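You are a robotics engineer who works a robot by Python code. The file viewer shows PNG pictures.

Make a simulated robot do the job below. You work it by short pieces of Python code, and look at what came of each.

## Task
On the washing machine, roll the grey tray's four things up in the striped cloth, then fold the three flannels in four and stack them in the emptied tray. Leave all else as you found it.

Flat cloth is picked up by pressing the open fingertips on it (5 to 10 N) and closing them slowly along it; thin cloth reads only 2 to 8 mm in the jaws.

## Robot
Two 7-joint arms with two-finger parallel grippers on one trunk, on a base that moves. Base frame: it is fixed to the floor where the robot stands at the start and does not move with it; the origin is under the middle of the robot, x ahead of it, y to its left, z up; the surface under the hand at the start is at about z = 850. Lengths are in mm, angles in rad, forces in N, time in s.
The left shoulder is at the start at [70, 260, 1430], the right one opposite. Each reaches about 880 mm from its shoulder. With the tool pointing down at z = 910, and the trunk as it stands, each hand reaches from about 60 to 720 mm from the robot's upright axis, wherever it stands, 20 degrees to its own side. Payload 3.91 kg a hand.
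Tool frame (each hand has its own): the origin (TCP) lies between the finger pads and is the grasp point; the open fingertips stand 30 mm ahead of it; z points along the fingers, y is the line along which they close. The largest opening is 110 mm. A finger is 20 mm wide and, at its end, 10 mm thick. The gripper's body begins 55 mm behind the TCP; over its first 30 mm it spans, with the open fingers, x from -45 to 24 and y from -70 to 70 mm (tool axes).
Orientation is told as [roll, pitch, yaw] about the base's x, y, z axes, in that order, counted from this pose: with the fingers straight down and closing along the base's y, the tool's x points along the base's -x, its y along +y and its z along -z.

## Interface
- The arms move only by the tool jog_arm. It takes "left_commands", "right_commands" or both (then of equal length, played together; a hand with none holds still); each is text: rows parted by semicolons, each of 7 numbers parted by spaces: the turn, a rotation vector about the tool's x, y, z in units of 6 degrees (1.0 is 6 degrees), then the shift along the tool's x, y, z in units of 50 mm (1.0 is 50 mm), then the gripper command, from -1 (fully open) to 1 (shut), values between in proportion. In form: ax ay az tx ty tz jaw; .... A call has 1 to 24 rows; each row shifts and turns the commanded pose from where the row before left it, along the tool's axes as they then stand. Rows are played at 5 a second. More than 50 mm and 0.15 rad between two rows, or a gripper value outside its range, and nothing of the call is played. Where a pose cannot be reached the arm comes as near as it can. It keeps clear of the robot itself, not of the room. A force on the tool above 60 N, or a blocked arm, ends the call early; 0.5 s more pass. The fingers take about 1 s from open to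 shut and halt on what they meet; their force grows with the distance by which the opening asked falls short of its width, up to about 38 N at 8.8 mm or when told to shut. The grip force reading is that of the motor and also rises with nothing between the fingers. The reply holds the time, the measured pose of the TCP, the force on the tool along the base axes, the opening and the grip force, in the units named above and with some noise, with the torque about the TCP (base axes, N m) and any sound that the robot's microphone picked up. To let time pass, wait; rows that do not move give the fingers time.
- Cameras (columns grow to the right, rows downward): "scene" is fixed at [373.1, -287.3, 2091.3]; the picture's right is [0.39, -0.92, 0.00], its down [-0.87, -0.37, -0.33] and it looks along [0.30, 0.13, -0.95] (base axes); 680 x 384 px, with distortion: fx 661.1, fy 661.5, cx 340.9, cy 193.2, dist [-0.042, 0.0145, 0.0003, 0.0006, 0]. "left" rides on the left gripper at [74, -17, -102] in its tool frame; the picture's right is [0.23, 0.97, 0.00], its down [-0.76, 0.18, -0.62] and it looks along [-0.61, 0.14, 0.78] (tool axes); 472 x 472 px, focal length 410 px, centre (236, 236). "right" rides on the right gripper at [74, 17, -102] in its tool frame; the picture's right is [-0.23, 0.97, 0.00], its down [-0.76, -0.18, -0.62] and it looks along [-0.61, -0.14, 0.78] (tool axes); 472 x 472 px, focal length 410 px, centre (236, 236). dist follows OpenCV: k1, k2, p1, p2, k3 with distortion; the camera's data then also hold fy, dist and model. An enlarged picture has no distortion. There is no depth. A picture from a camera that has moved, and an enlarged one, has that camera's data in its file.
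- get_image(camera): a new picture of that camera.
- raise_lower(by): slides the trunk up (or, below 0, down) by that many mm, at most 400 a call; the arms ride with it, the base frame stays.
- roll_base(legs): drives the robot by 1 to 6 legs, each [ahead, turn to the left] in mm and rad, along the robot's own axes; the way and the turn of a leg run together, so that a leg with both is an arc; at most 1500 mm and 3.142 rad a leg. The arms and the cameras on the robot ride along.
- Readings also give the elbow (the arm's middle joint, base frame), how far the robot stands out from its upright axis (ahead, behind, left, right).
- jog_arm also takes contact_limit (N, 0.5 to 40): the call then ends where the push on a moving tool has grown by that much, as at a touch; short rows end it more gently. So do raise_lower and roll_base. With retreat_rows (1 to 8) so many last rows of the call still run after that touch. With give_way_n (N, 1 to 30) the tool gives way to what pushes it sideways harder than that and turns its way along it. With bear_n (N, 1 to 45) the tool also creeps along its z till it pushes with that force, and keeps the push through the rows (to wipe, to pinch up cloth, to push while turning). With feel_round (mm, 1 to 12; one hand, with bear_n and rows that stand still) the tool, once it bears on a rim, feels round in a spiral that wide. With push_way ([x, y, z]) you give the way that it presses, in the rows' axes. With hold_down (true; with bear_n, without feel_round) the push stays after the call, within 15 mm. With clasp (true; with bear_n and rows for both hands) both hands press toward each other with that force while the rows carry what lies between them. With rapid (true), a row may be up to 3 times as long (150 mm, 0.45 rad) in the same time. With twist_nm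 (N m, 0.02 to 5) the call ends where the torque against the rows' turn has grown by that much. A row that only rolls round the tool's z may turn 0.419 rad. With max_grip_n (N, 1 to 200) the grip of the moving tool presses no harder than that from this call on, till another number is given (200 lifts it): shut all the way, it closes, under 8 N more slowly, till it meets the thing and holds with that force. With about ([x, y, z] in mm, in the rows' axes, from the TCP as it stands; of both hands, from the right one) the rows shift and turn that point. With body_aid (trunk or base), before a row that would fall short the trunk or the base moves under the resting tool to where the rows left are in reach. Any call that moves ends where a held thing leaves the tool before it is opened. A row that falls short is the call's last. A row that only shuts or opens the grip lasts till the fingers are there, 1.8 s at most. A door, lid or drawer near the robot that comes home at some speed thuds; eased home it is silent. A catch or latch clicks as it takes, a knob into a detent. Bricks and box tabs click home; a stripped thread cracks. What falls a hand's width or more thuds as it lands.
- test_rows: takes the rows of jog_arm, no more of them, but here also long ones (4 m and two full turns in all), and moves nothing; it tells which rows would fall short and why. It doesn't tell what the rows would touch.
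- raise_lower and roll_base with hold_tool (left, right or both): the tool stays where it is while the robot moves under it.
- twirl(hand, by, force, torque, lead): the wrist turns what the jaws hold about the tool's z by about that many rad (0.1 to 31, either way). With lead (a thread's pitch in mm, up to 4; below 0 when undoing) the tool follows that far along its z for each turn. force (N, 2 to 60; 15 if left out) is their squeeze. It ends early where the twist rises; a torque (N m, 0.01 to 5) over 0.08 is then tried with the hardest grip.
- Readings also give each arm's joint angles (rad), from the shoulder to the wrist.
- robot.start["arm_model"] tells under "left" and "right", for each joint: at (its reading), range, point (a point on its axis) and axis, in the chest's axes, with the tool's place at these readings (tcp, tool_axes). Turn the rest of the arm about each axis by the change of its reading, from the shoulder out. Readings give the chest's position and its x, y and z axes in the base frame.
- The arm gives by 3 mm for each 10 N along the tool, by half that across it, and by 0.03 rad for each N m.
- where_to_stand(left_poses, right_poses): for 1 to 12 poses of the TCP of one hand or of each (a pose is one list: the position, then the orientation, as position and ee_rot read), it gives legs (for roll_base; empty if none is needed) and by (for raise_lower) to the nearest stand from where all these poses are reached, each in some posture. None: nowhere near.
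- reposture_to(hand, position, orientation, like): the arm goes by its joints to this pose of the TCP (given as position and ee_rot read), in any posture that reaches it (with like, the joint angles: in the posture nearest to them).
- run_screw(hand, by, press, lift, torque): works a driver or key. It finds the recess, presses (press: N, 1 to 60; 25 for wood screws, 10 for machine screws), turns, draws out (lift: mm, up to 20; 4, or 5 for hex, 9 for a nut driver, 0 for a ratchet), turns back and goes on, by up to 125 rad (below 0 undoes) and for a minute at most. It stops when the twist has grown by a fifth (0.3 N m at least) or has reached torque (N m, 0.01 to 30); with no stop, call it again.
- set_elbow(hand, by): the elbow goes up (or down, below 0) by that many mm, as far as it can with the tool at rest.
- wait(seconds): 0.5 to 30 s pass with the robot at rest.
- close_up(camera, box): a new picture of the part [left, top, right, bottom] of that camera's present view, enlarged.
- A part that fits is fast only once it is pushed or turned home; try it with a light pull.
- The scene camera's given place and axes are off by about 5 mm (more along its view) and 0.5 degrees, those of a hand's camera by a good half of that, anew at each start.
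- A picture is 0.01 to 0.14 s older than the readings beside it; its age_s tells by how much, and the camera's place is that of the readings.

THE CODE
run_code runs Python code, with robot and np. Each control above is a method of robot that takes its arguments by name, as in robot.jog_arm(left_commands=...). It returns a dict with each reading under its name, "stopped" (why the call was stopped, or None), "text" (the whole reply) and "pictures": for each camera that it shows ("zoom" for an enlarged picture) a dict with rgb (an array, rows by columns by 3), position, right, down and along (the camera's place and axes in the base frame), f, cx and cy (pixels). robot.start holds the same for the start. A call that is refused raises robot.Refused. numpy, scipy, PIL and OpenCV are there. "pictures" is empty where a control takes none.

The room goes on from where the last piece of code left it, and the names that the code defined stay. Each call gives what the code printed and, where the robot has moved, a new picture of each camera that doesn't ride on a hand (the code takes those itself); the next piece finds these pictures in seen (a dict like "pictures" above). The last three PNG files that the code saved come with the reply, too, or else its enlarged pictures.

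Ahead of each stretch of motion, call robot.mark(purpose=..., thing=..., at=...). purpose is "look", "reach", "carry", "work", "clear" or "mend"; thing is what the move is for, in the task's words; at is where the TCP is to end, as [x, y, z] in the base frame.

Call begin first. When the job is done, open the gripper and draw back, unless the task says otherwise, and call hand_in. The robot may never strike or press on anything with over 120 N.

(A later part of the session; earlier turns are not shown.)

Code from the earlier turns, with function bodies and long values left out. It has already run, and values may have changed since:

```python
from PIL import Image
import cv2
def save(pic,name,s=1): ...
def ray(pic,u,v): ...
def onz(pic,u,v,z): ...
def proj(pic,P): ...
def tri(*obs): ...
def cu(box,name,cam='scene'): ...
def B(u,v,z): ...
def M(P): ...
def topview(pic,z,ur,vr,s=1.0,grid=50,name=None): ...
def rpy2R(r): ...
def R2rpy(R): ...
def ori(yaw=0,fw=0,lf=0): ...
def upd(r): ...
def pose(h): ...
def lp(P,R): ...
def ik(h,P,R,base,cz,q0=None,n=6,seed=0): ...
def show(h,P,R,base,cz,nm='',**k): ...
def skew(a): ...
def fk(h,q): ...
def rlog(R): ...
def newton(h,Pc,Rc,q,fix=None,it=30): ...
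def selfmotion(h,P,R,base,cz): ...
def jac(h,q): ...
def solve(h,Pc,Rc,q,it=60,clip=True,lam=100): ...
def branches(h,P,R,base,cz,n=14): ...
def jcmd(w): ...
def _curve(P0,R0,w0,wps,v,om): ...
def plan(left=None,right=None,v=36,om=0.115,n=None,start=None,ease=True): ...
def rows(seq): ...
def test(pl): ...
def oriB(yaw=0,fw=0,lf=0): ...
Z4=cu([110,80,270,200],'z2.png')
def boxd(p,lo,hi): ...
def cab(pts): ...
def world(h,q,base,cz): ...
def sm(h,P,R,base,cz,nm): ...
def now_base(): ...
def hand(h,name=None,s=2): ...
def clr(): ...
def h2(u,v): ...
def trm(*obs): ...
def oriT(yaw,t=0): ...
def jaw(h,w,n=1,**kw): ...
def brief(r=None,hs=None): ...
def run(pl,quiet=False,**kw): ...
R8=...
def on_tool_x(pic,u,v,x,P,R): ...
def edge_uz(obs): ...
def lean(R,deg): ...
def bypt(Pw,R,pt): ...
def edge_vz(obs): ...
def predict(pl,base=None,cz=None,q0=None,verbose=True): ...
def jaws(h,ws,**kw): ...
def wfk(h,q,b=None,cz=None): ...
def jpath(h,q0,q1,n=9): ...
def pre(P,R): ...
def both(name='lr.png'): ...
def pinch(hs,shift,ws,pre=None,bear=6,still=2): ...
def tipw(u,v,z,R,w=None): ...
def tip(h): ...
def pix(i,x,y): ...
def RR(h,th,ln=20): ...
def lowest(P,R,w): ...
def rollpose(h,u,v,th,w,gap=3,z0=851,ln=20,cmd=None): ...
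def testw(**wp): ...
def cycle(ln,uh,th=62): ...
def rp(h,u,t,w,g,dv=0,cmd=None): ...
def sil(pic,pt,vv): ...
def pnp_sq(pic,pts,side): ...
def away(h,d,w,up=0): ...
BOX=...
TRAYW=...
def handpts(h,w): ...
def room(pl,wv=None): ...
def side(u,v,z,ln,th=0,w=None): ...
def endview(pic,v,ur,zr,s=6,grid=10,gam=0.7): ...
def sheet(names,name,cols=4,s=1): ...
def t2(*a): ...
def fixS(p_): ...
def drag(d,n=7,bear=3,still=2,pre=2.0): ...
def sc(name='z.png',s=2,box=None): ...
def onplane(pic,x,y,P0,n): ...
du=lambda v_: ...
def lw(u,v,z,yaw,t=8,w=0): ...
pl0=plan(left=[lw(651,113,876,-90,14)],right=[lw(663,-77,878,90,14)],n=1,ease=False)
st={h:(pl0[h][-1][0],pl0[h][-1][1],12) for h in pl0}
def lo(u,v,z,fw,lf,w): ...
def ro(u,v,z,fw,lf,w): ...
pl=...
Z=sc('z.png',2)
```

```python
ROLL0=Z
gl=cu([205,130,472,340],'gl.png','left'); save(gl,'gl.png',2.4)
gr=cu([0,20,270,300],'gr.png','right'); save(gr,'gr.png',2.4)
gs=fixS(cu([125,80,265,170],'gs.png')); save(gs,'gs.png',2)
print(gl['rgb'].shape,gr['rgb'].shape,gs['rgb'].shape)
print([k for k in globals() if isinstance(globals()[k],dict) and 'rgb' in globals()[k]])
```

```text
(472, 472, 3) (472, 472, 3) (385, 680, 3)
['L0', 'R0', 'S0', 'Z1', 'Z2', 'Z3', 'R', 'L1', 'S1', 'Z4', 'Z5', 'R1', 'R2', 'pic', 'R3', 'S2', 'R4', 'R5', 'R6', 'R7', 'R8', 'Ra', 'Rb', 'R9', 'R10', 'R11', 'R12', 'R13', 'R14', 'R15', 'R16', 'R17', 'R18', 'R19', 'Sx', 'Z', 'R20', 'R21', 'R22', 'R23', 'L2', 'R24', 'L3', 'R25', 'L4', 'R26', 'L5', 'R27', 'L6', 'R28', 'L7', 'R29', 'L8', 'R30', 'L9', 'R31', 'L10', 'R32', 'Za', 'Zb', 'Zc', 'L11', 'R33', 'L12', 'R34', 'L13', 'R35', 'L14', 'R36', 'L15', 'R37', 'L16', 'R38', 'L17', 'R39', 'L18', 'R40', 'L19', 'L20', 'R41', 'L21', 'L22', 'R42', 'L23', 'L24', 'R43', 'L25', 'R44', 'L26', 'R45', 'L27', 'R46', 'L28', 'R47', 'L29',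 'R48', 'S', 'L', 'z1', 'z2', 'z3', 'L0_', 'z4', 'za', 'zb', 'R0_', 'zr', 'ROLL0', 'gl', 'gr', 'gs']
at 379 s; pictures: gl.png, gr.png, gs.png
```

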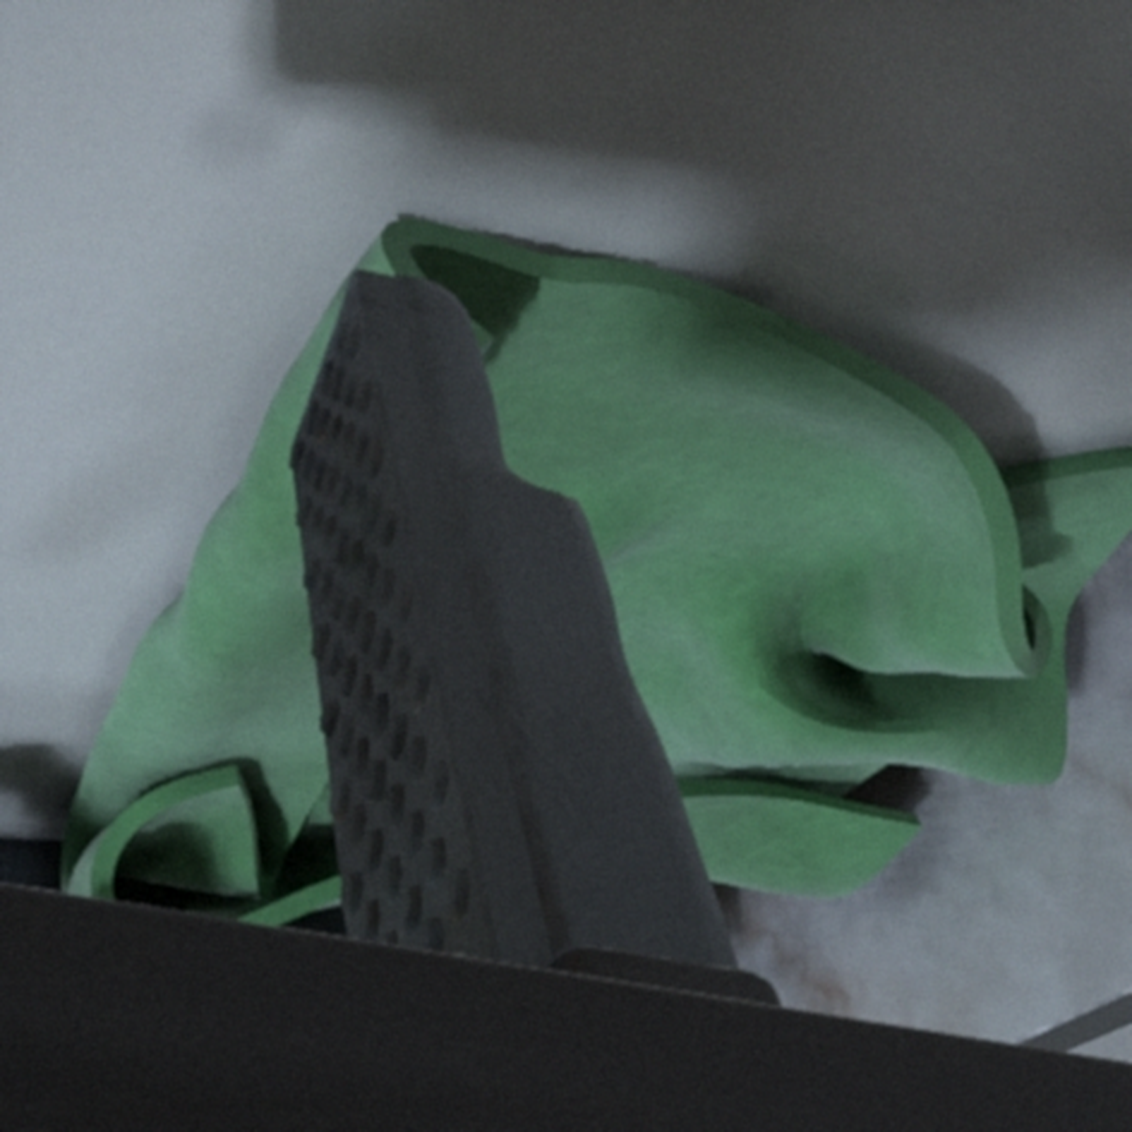

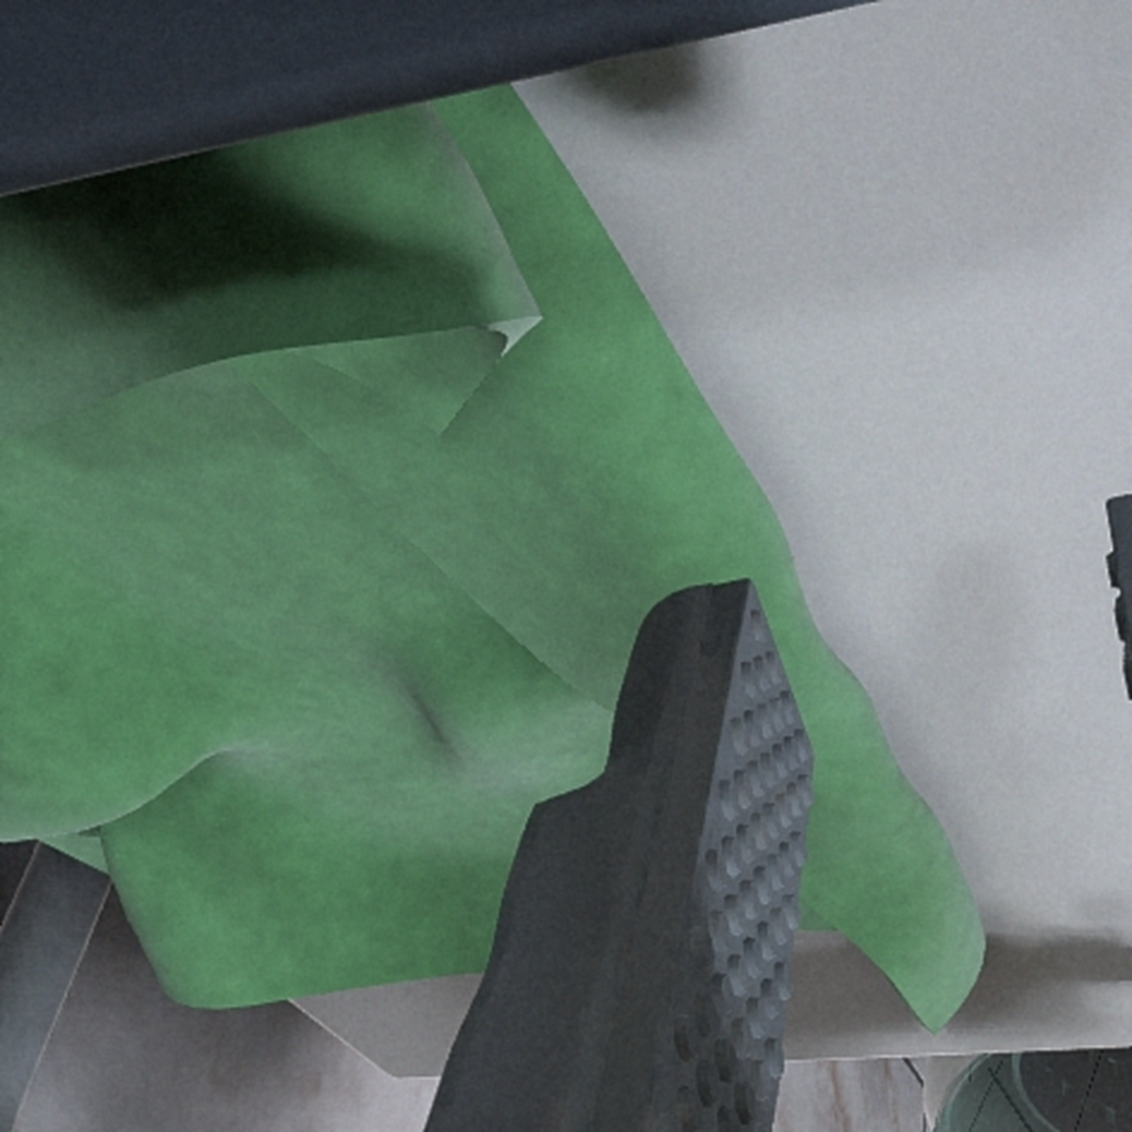

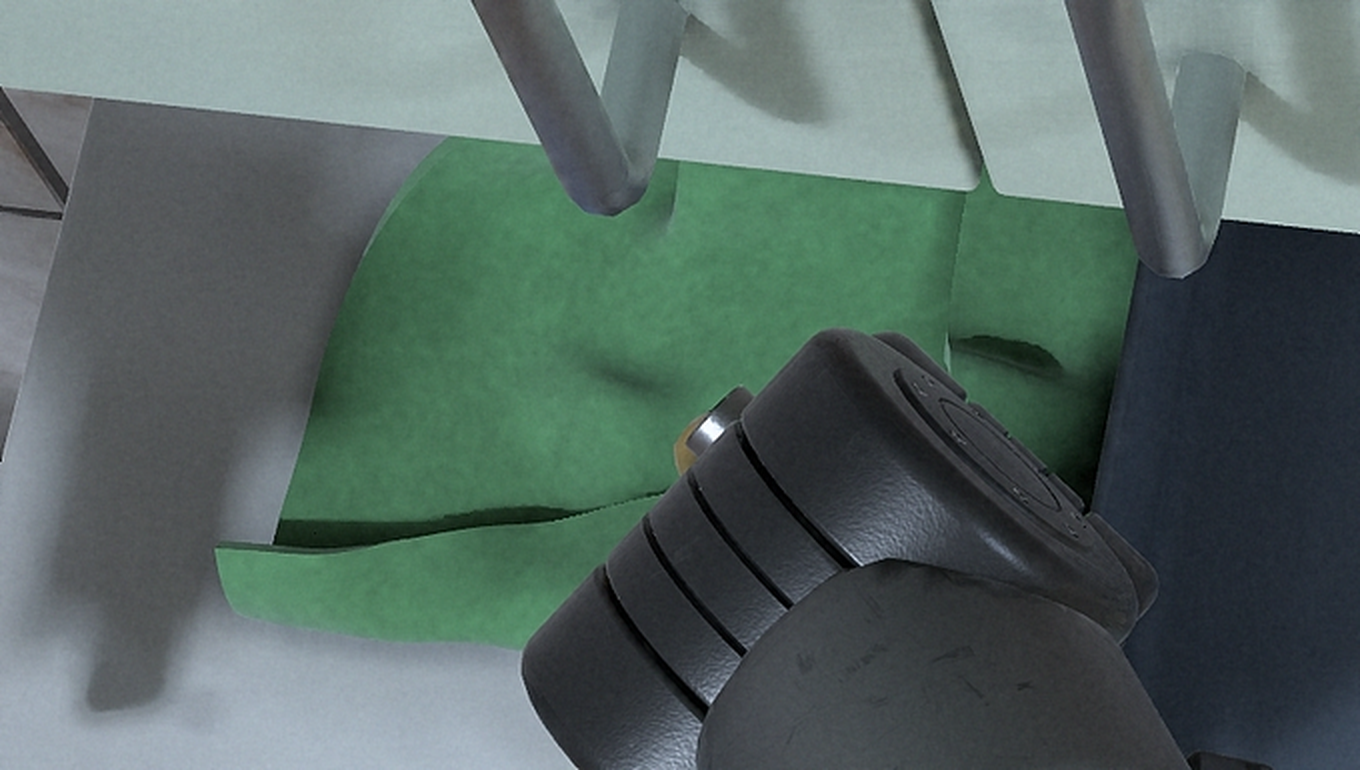

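```python
ims=[]
for n in ['Z1','Z2','Z3','Z4','Z5','Za','Zb','Zc','z1','z2','z3','z4']:
    p_=globals()[n]; im=cv2.resize(np.ascontiguousarray(p_['rgb']).astype(np.uint8),(400,260)); cv2.putText(im,n,(5,250),0,0.8,(255,255,0),2); ims.append(im)
Image.fromarray(np.vstack([np.hstack(ims[i:i+4]) for i in range(0,12,4)])).save('sheet.png')
```

```text
at 379 s; pictures: sheet.png
```

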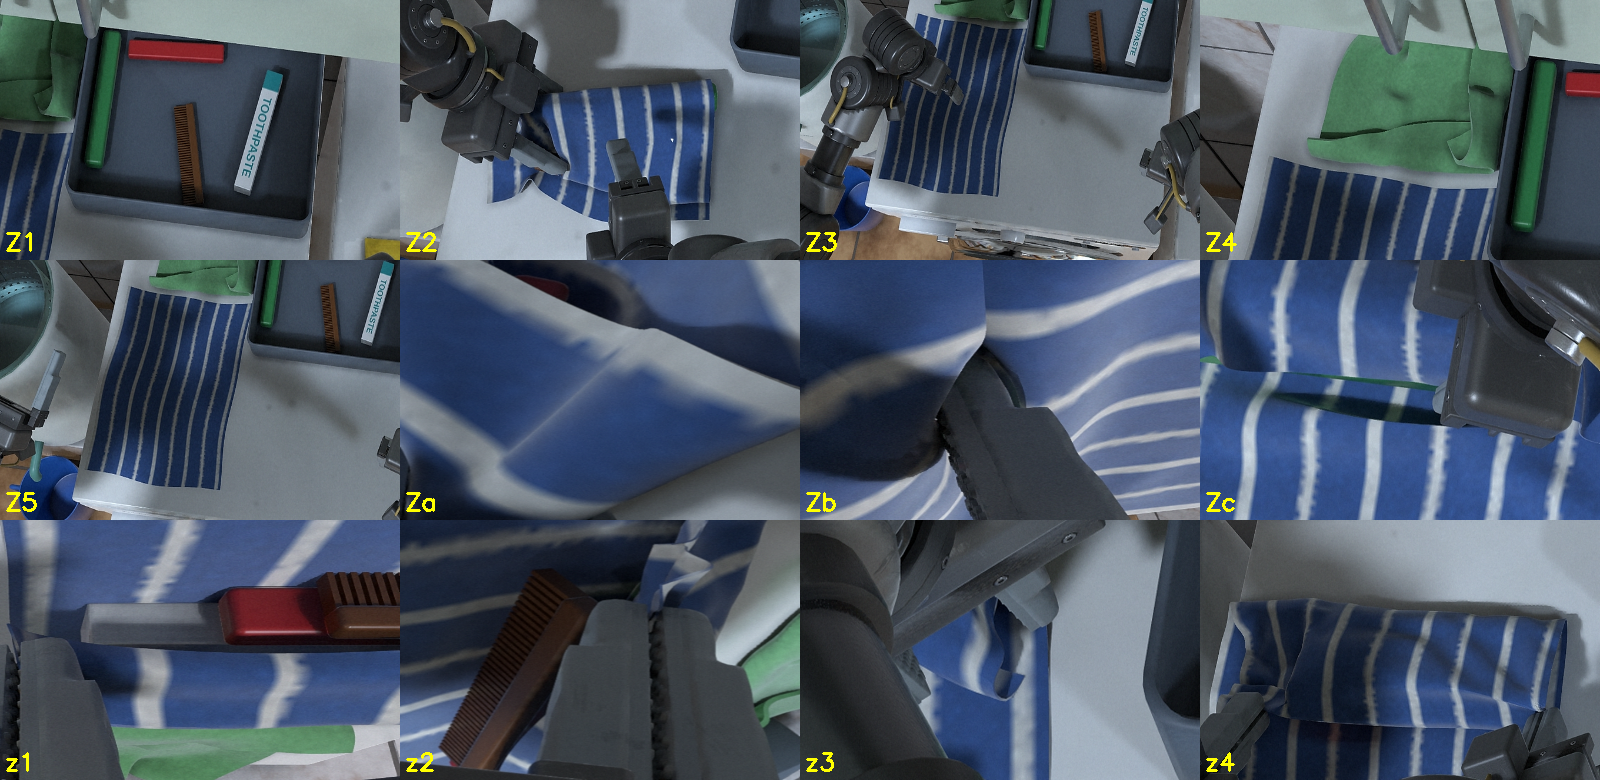

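```python
im=Image.fromarray(np.asarray(Z4['rgb']).astype(np.uint8)); print(im.size)
w_,h_=im.size
im.crop((int(.24*w_),int(.08*h_),int(.82*w_),int(.72*h_))).resize((int(.58*w_*3.5),int(.64*h_*3.5)),Image.LANCZOS).save('g4.png')
print(int(.24*w_),int(.08*h_))
# earlier hand pictures that show much green
sc_=[]
for k in list(globals()):
    p_=globals()[k]
    if isinstance(p_,dict) and 'rgb' in p_ and np.asarray(p_['rgb']).shape[0]==472:
        a=np.asarray(p_['rgb']).astype(int); g=((a[...,1]>a[...,0]+20)&(a[...,1]>a[...,2]+15)&(a[...,0]>55)).mean(); sc_.append((g,k))
sc_.sort(reverse=True); print(sc_[:14])
sheet([k for g,k in sc_[:12]],'sheet.png')
```

```text
(680, 385)
163 30
[(np.float64(0.3775405774202815), 'gr'), (np.float64(0.1722789787417409), 'gl'), (np.float64(0.13634282533754669), 'R'), (np.float64(0.1343363975869003), 'R12'), (np.float64(0.12580346883079574), 'R9'), (np.float64(0.12341101694915255), 'R10'), (np.float64(0.10561799770180982), 'R8'), (np.float64(0.0843283180120655), 'z1'), (np.float64(0.07482584027578282), 'R11'), (np.float64(0.07411214449870727), 'R24'), (np.float64(0.0637882433208848), 'L'), (np.float64(0.06327204826199367), 'R15'), (np.float64(0.06098732404481471), 'R26'), (np.float64(0.06002675237000862), 'R14')]
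at 379 s; pictures: g4.png, sheet.png
```

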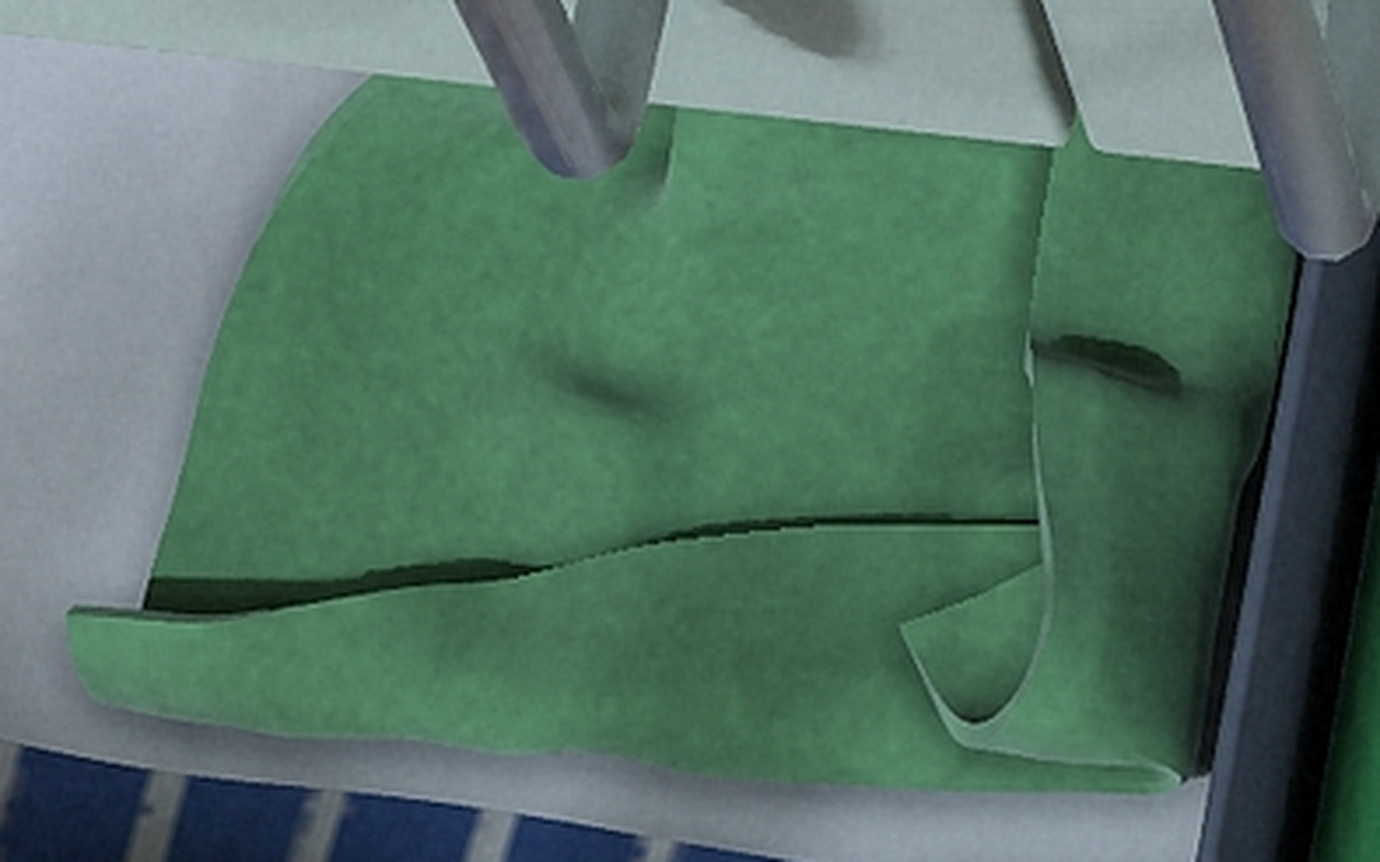

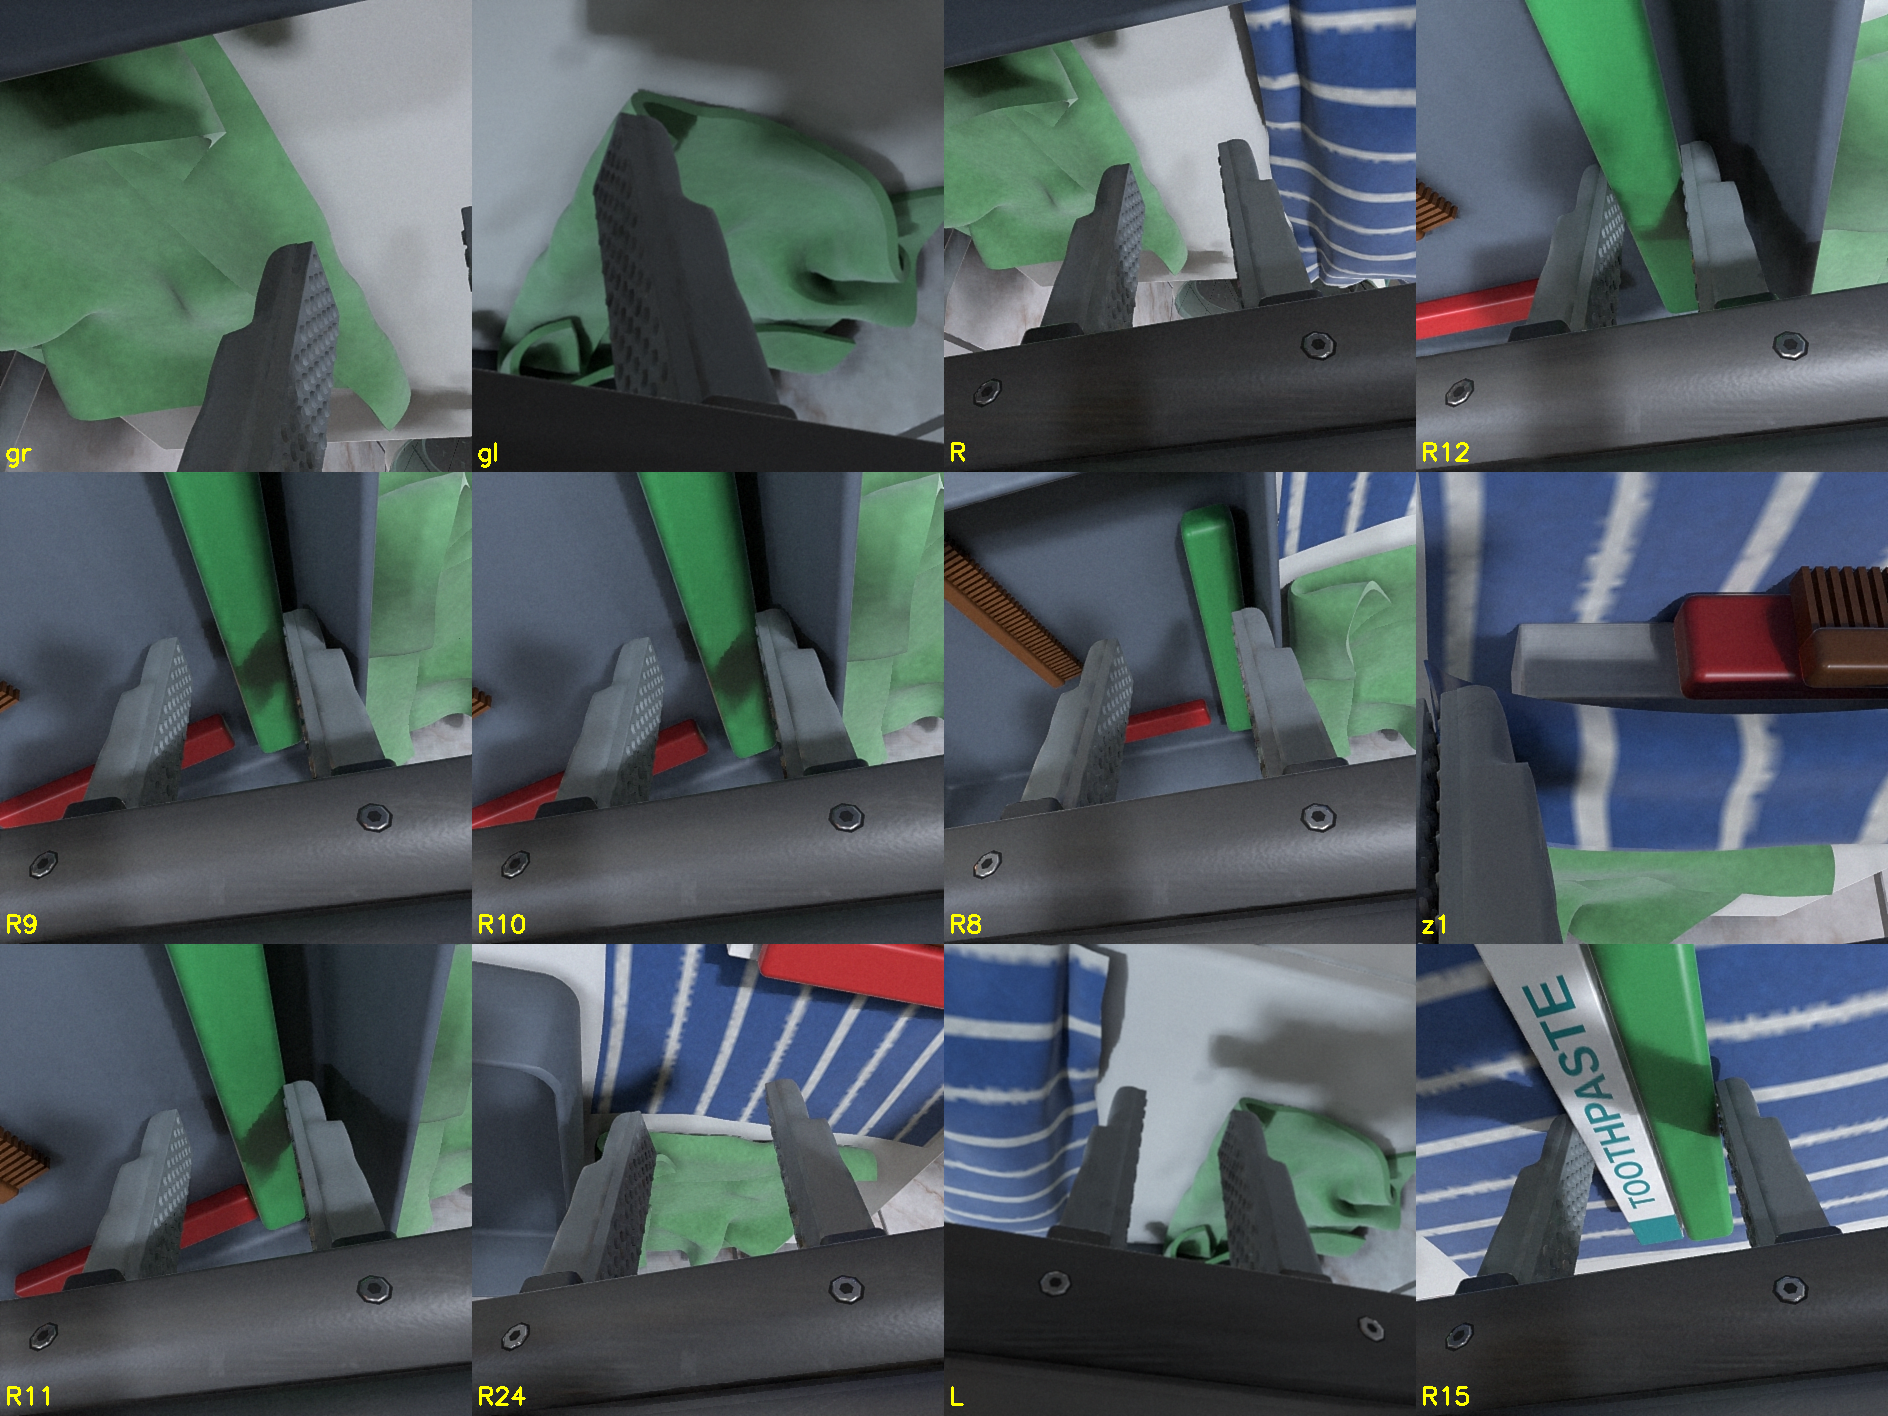

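```python
zy=cu([420,215,560,360],'zy.png'); zp=cu([570,230,680,375],'zp.png')
a=np.asarray(zy['rgb']).astype(np.uint8); b=np.asarray(zp['rgb']).astype(np.uint8); print(a.shape,b.shape)
H=max(a.shape[0],b.shape[0]); 
Image.fromarray(np.hstack([a,b[:a.shape[0]]])).resize((int((a.shape[1]+b.shape[1])*1.3),int(a.shape[0]*1.3)),Image.LANCZOS).save('yp.png')
# which stored hand pictures cover points on the counter to the right?
for k in list(globals()):
    p_=globals()[k]
    if isinstance(p_,dict) and 'rgb' in p_ and np.asarray(p_['rgb']).shape[0]==472:
        hit=[]
        for v in (-620,-915,-1200,-1500):
            P=B(550,v,872); d=(P-np.array(p_['position']))@np.array(p_['along'])
            x,y=proj(p_,P)[0]
            if d>0 and 0<x<472 and 0<y<472: hit.append((v,int(x),int(y)))
        if hit: print(k,hit)
sheet(['L0','R0'],'sheet.png',cols=2)
```

```text
(385, 680, 3) (385, 680, 3)
R0 [(-620, 137, 239)]
L8 [(-620, 171, 335), (-915, 164, 353), (-1200, 160, 363), (-1500, 158, 371)]
L9 [(-620, 171, 335), (-915, 164, 353), (-1200, 161, 364), (-1500, 158, 371)]
L10 [(-620, 171, 335), (-915, 164, 353), (-1200, 161, 364), (-1500, 158, 371)]
L11 [(-620, 177, 326), (-915, 169, 346), (-1200, 165, 358), (-1500, 161, 367)]
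L12 [(-620, 152, 367), (-915, 151, 379), (-1200, 150, 385), (-1500, 149, 390)]
L13 [(-620, 152, 367), (-915, 150, 378), (-1200, 149, 385), (-1500, 149, 389)]
L14 [(-620, 152, 367), (-915, 150, 378), (-1200, 150, 385), (-1500, 149, 389)]
L15 [(-620, 152, 366), (-915, 150, 378), (-1200, 149, 384), (-1500, 149, 389)]
L16 [(-620, 146, 367), (-915, 146, 378), (-1200, 145, 384), (-1500, 145, 389)]
L17 [(-620, 146, 367), (-915, 146, 378), (-1200, 146, 384), (-1500, 145, 388)]
L18 [(-620, 146, 367), (-915, 145, 378), (-1200, 145, 385), (-1500, 145, 389)]
L19 [(-620, 146, 367), (-915, 146, 378), (-1200, 145, 385), (-1500, 145, 389)]
L20 [(-620, 150, 340), (-915, 149, 357), (-1200, 148, 368), (-1500, 148, 375)]
L21 [(-620, 210, 70), (-915, 211, 66), (-1200, 211, 64), (-1500, 211, 62)]
L22 [(-620, 211, 41), (-915, 213, 33), (-1200, 214, 28), (-1500, 214, 25)]
L23 [(-620, 204, 72), (-915, 204, 70), (-1200, 204, 68), (-1500, 204, 67)]
L24 [(-620, 167, 332), (-915, 162, 351), (-1200, 159, 362), (-1500, 157, 370)]
L25 [(-620, 160, 357), (-915, 156, 371), (-1200, 154, 378), (-1500, 152, 384)]
L26 [(-620, 155, 356), (-915, 151, 370), (-1200, 148, 377), (-1500, 147, 383)]
L27 [(-620, 159, 359), (-915, 155, 372), (-1200, 152, 380), (-1500, 151, 385)]
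L28 [(-620, 155, 361), (-915, 153, 374), (-1200, 151, 380), (-1500, 150, 385)]
L29 [(-620, 155, 361), (-915, 152, 373), (-1200, 151, 380), (-1500, 149, 385)]
L [(-620, 38, 415), (-915, 52, 436), (-1200, 60, 449), (-1500, 66, 458)]
L0_ [(-620, 128, 427), (-915, 126, 452), (-1200, 125, 467)]
at 379 s; pictures: zp.png, yp.png, sheet.png
```

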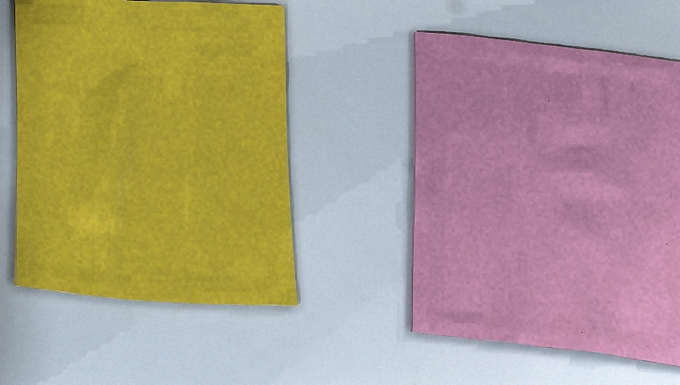

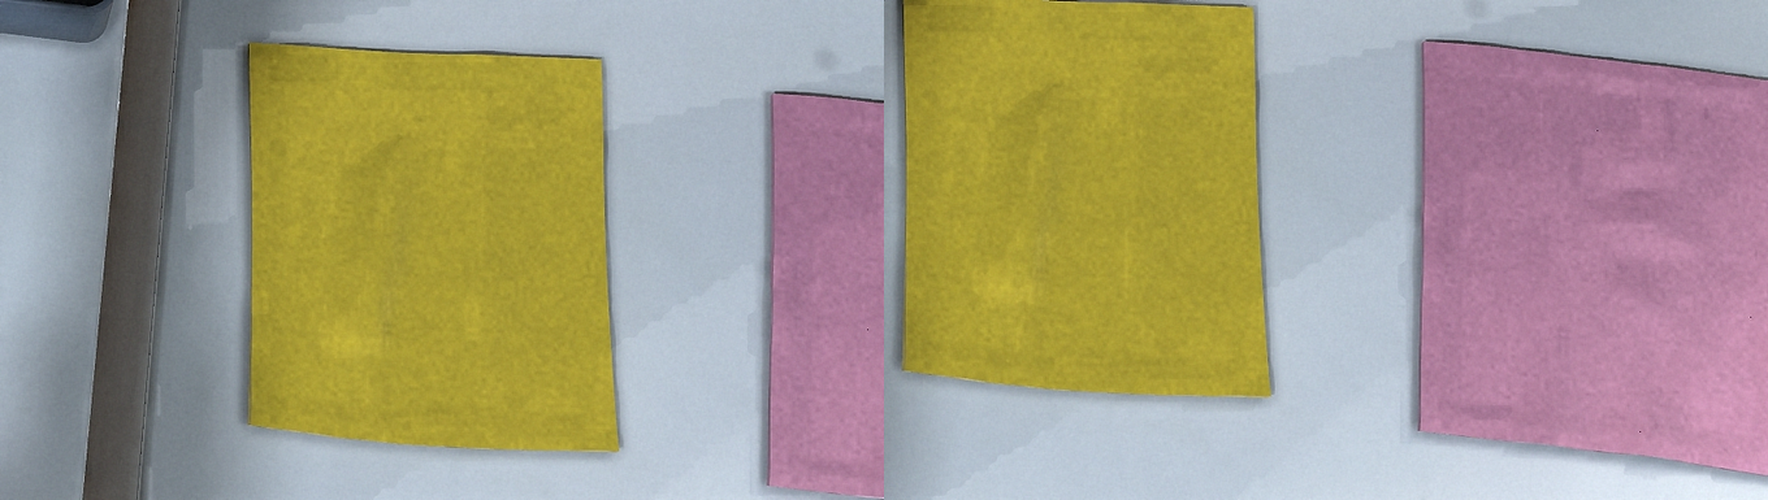

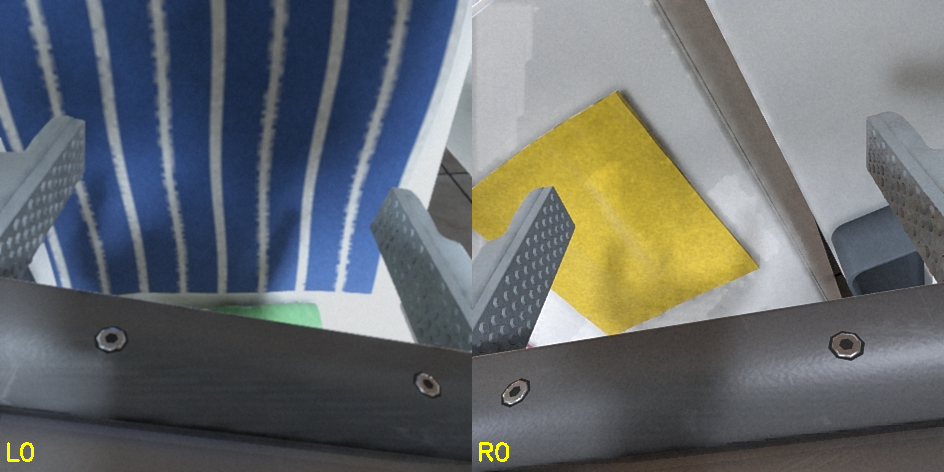

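```python
ims=[]
for n in ['L21','L22','L23']:
    p_=globals()[n]; print(n,M(p_['position']))
    ims.append(np.asarray(Image.fromarray(np.asarray(p_['rgb']).astype(np.uint8)).crop((60,0,400,130)).resize((1360,520),Image.LANCZOS)))
Image.fromarray(np.vstack(ims)).save('sheet.png')
# green: size from the left camera
Ss=fixS(Z4)
def g4(x,y): return (163+x/3.5,30+y/3.5)
for nm,x,y,z in [('NL corner',68,607,872),('NL fold',100,705,856),('NR fold',1185,778,858),('NR corner',900,627,862),('NR peak',965,740,880),('right edge mid',1030,350,868),('right fold',1265,420,862),('left edge',150,590,853),('left far',370,75,868)]:
    print(nm,np.round(M(onz(Ss,*g4(x,y),z))))
for nm,x,y in [('y FL',250,44),('y FR',602,59),('y NR',620,450),('y NL',249,424),('p FL',774,93),('p NL',769,485)]:
    print(nm,np.round(M(onz(fixS(zy),x/1.3,y/1.3,872)),1))
```

```text
L21 [549.  318.6 838.5]
L22 [550.  235.5 816.6]
L23 [547.5 307.5 851.7]
NL corner [761.  79. 872.]
NL fold [749.  76. 856.]
NR fold [ 758. -122.  858.]
NR corner [779. -67. 862.]
NR peak [752. -87. 880.]
right edge mid [834. -82. 868.]
right fold [ 828. -126.  862.]
left edge [774.  73. 853.]
left far [874.  49. 868.]
y FL [ 655.5 -520.   872. ]
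y FR [ 670.1 -715.5  872. ]
y NR [ 456.8 -729.8  872. ]
y NL [ 447.  -534.7  872. ]
p FL [ 661.8 -810.7  872. ]
p NL [ 448.  -807.7  872. ]
at 379 s; pictures: sheet.png
```

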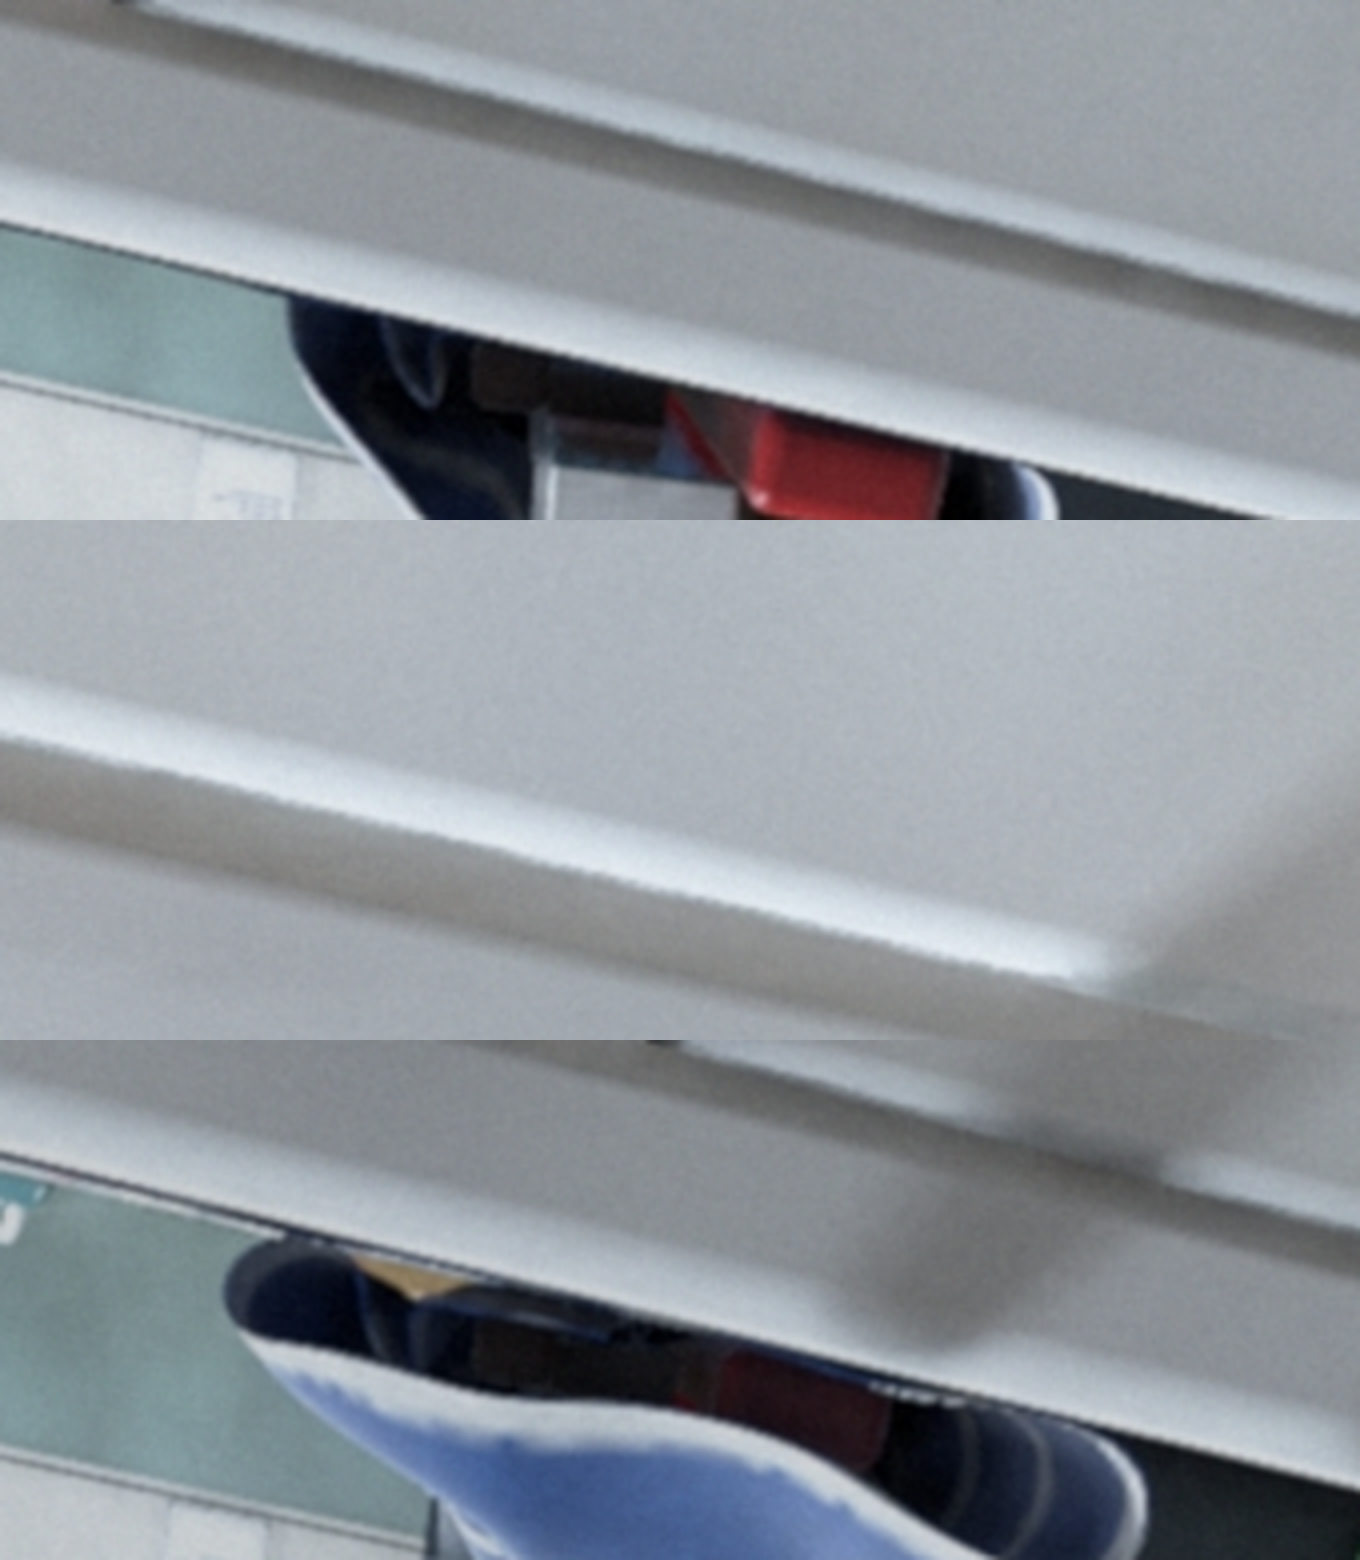

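```python
def z24(x,y): return (x/2.4-.3,y/2.4-.3)
def T(nm,*o):
    P,e=trm(*o); print(nm,np.round(P,1),e); return P
T('NL corner',(Ss,*g4(68,607)),(gr,*z24(935,1033)))
T('NR corner',(Ss,*g4(900,627)),(gr,*z24(440,435)),(gl,*z24(238,772)))
T('NR corner2',(gr,*z24(440,435)),(gl,*z24(238,772)))
T('NR peak',(Ss,*g4(965,740)),(gr,*z24(541,318)))
T('NR peak2',(gl,*z24(85,870)),(gr,*z24(541,318)))
for nm,x,y,z in [('NL fold',392,228,857),('left edge',545,268,852),('left edge',700,285,852)]: print(nm,np.round(M(onz(gl,*z24(x,y),z)),1))
Image.fromarray(np.asarray(R8['rgb']).astype(np.uint8)).crop((320,50,472,290)).resize((760,1200),Image.LANCZOS).save('a.png')
g2=cu([205,265,300,330],'g2.png','left'); save(g2,'g2.png',2)
g3=cu([60,50,170,160],'g3.png','right'); save(g3,'g3.png',2)
```

```text
NL corner [757.6  75.9 881.3] [0.1 0.1]
NR corner [779.  -66.9 868.6] [2.7 2.  1.2]
NR corner2 [780.  -65.5 869. ] [0.6 0.6]
NR peak [752.  -87.2 880.7] [0.3 0.3]
NR peak2 [752.4 -87.4 880.9] [0.2 0.2]
NL fold [754.1  76.2 857. ]
left edge [782.8  67.4 852. ]
left edge [808.2  68.1 852. ]
at 379 s; pictures: a.png, g2.png, g3.png
```

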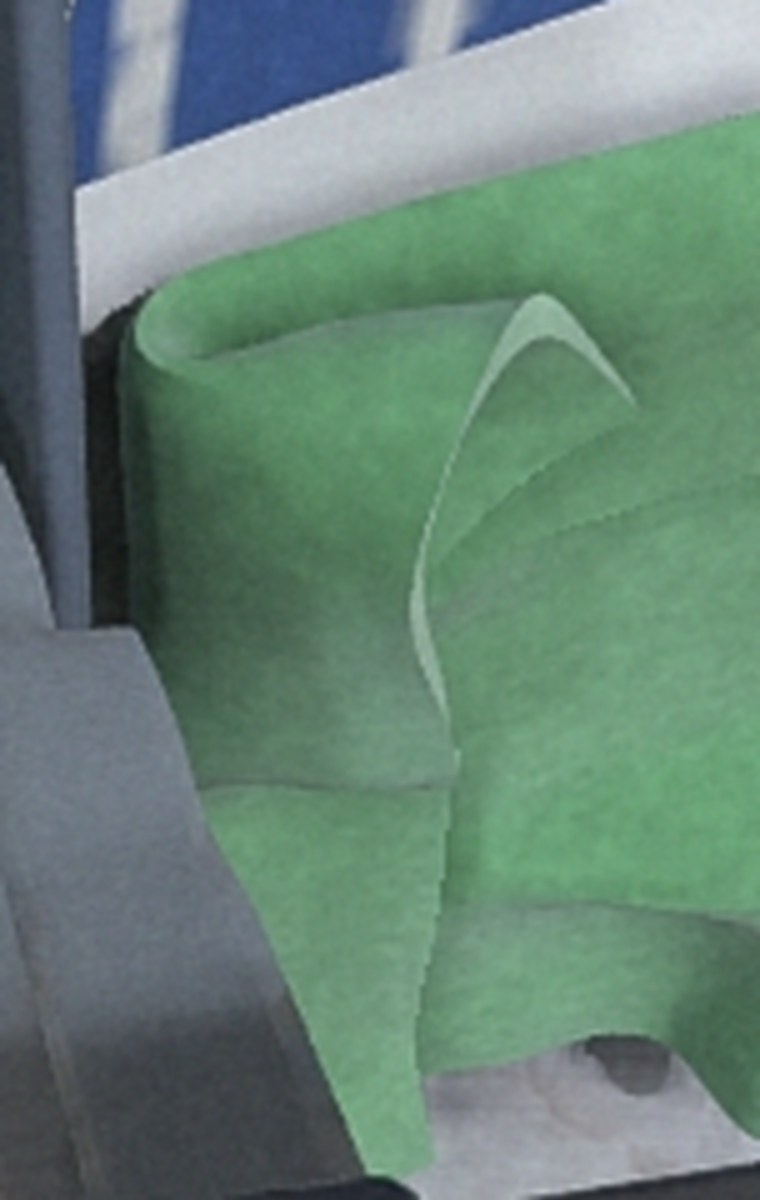

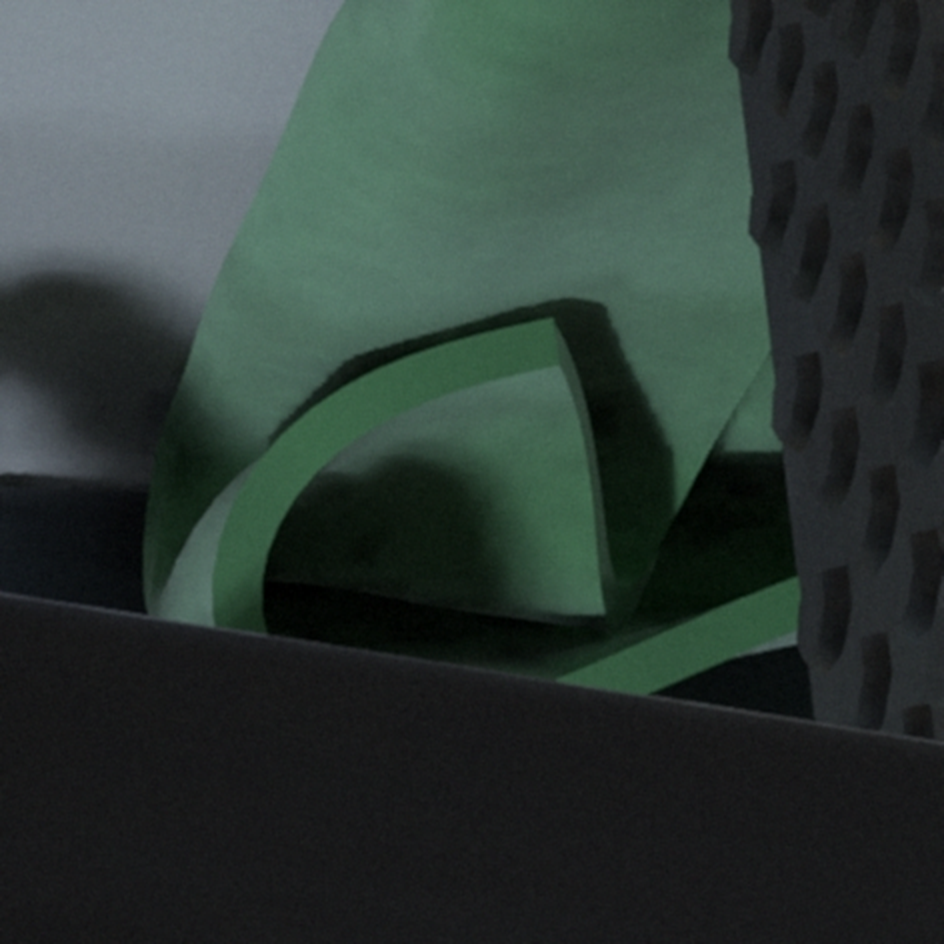

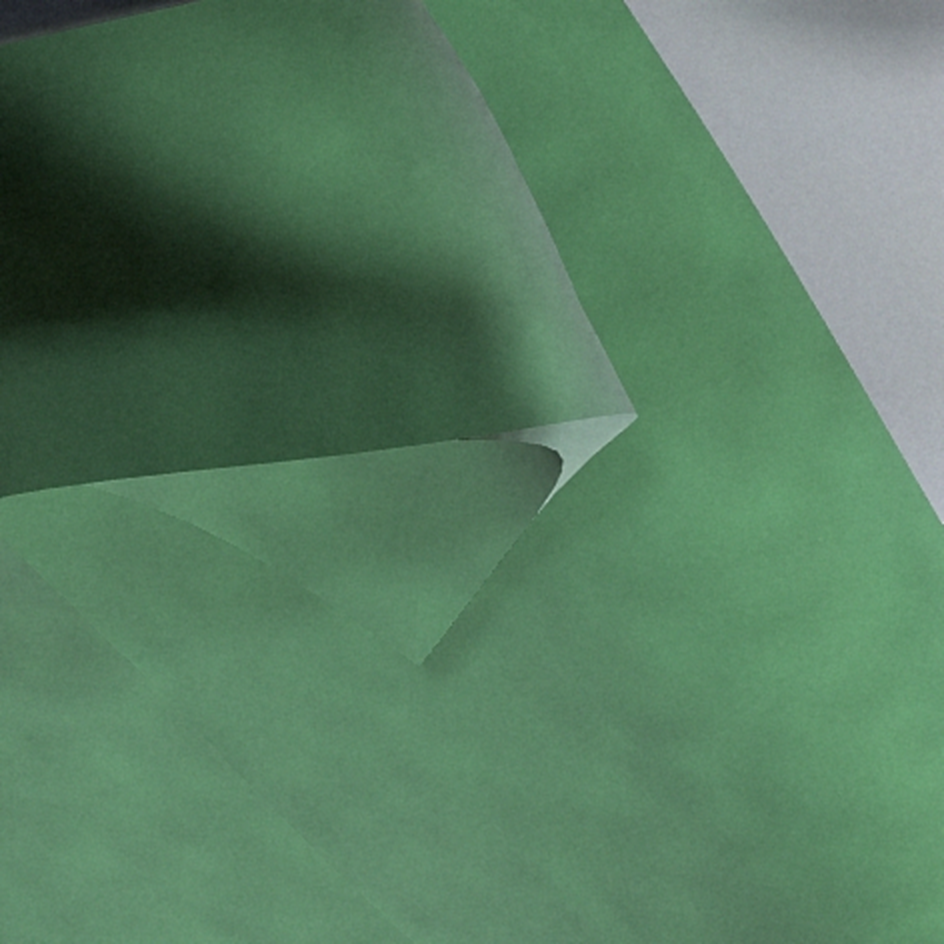

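```python
ACT=['left']
for fw,lf in((15,30),(18,30),(22,30),(22,38)):
    pl=plan(left=[lo(665,150,975,12,45,30),lo(735,92,915,fw,lf+3,30),lo(758,63,864,fw,lf,30)],v=30)
    print(fw,lf); predict(pl); test(pl)
print(BOX); print(TRAYW)
```

```text
15 30
pred left min cab 156 at 0 max err 0.0 [1.55, 0.09, -2.08, 0.71, -0.58, 0.52, 1.03] [ 446.6  271.  1173.8]
TEST (12 rows): every row is in reach
18 30
pred left min cab 156 at 0 max err 0.0 [1.55, 0.14, -2.04, 0.82, -0.56, 0.4, 1.04] [ 445.8  288.1 1175.9]
TEST (12 rows): every row is in reach
22 30
pred left min cab 156 at 0 max err 0.3 [1.55, 0.19, -2.01, 0.94, -0.54, 0.25, 1.06] [ 444.   306.2 1175.9]
TEST (12 rows): every row is in reach
22 38
pred left min cab 156 at 0 max err 0.2 [1.5, 0.25, -1.95, 0.95, -0.44, 0.3, 1.05] [ 438.8  329.3 1157.6]
TEST (12 rows): every row is in reach
{'machine': ((377, -450, 0), (975, 147, 850)), 'counter': ((365, -1700, 0), (975, -478, 872)), 'wall': ((950, -3000, 0), (2000, 3000, 3000))}
{'tn': ((648, -440, 850), (653, -135, 925)), 'tl': ((648, -140, 850), (912, -135, 925)), 'tr': ((648, -440, 850), (912, -435, 925)), 'tf': ((907, -440, 850), (912, -135, 925))}
at 379 s; pictures: scene
```

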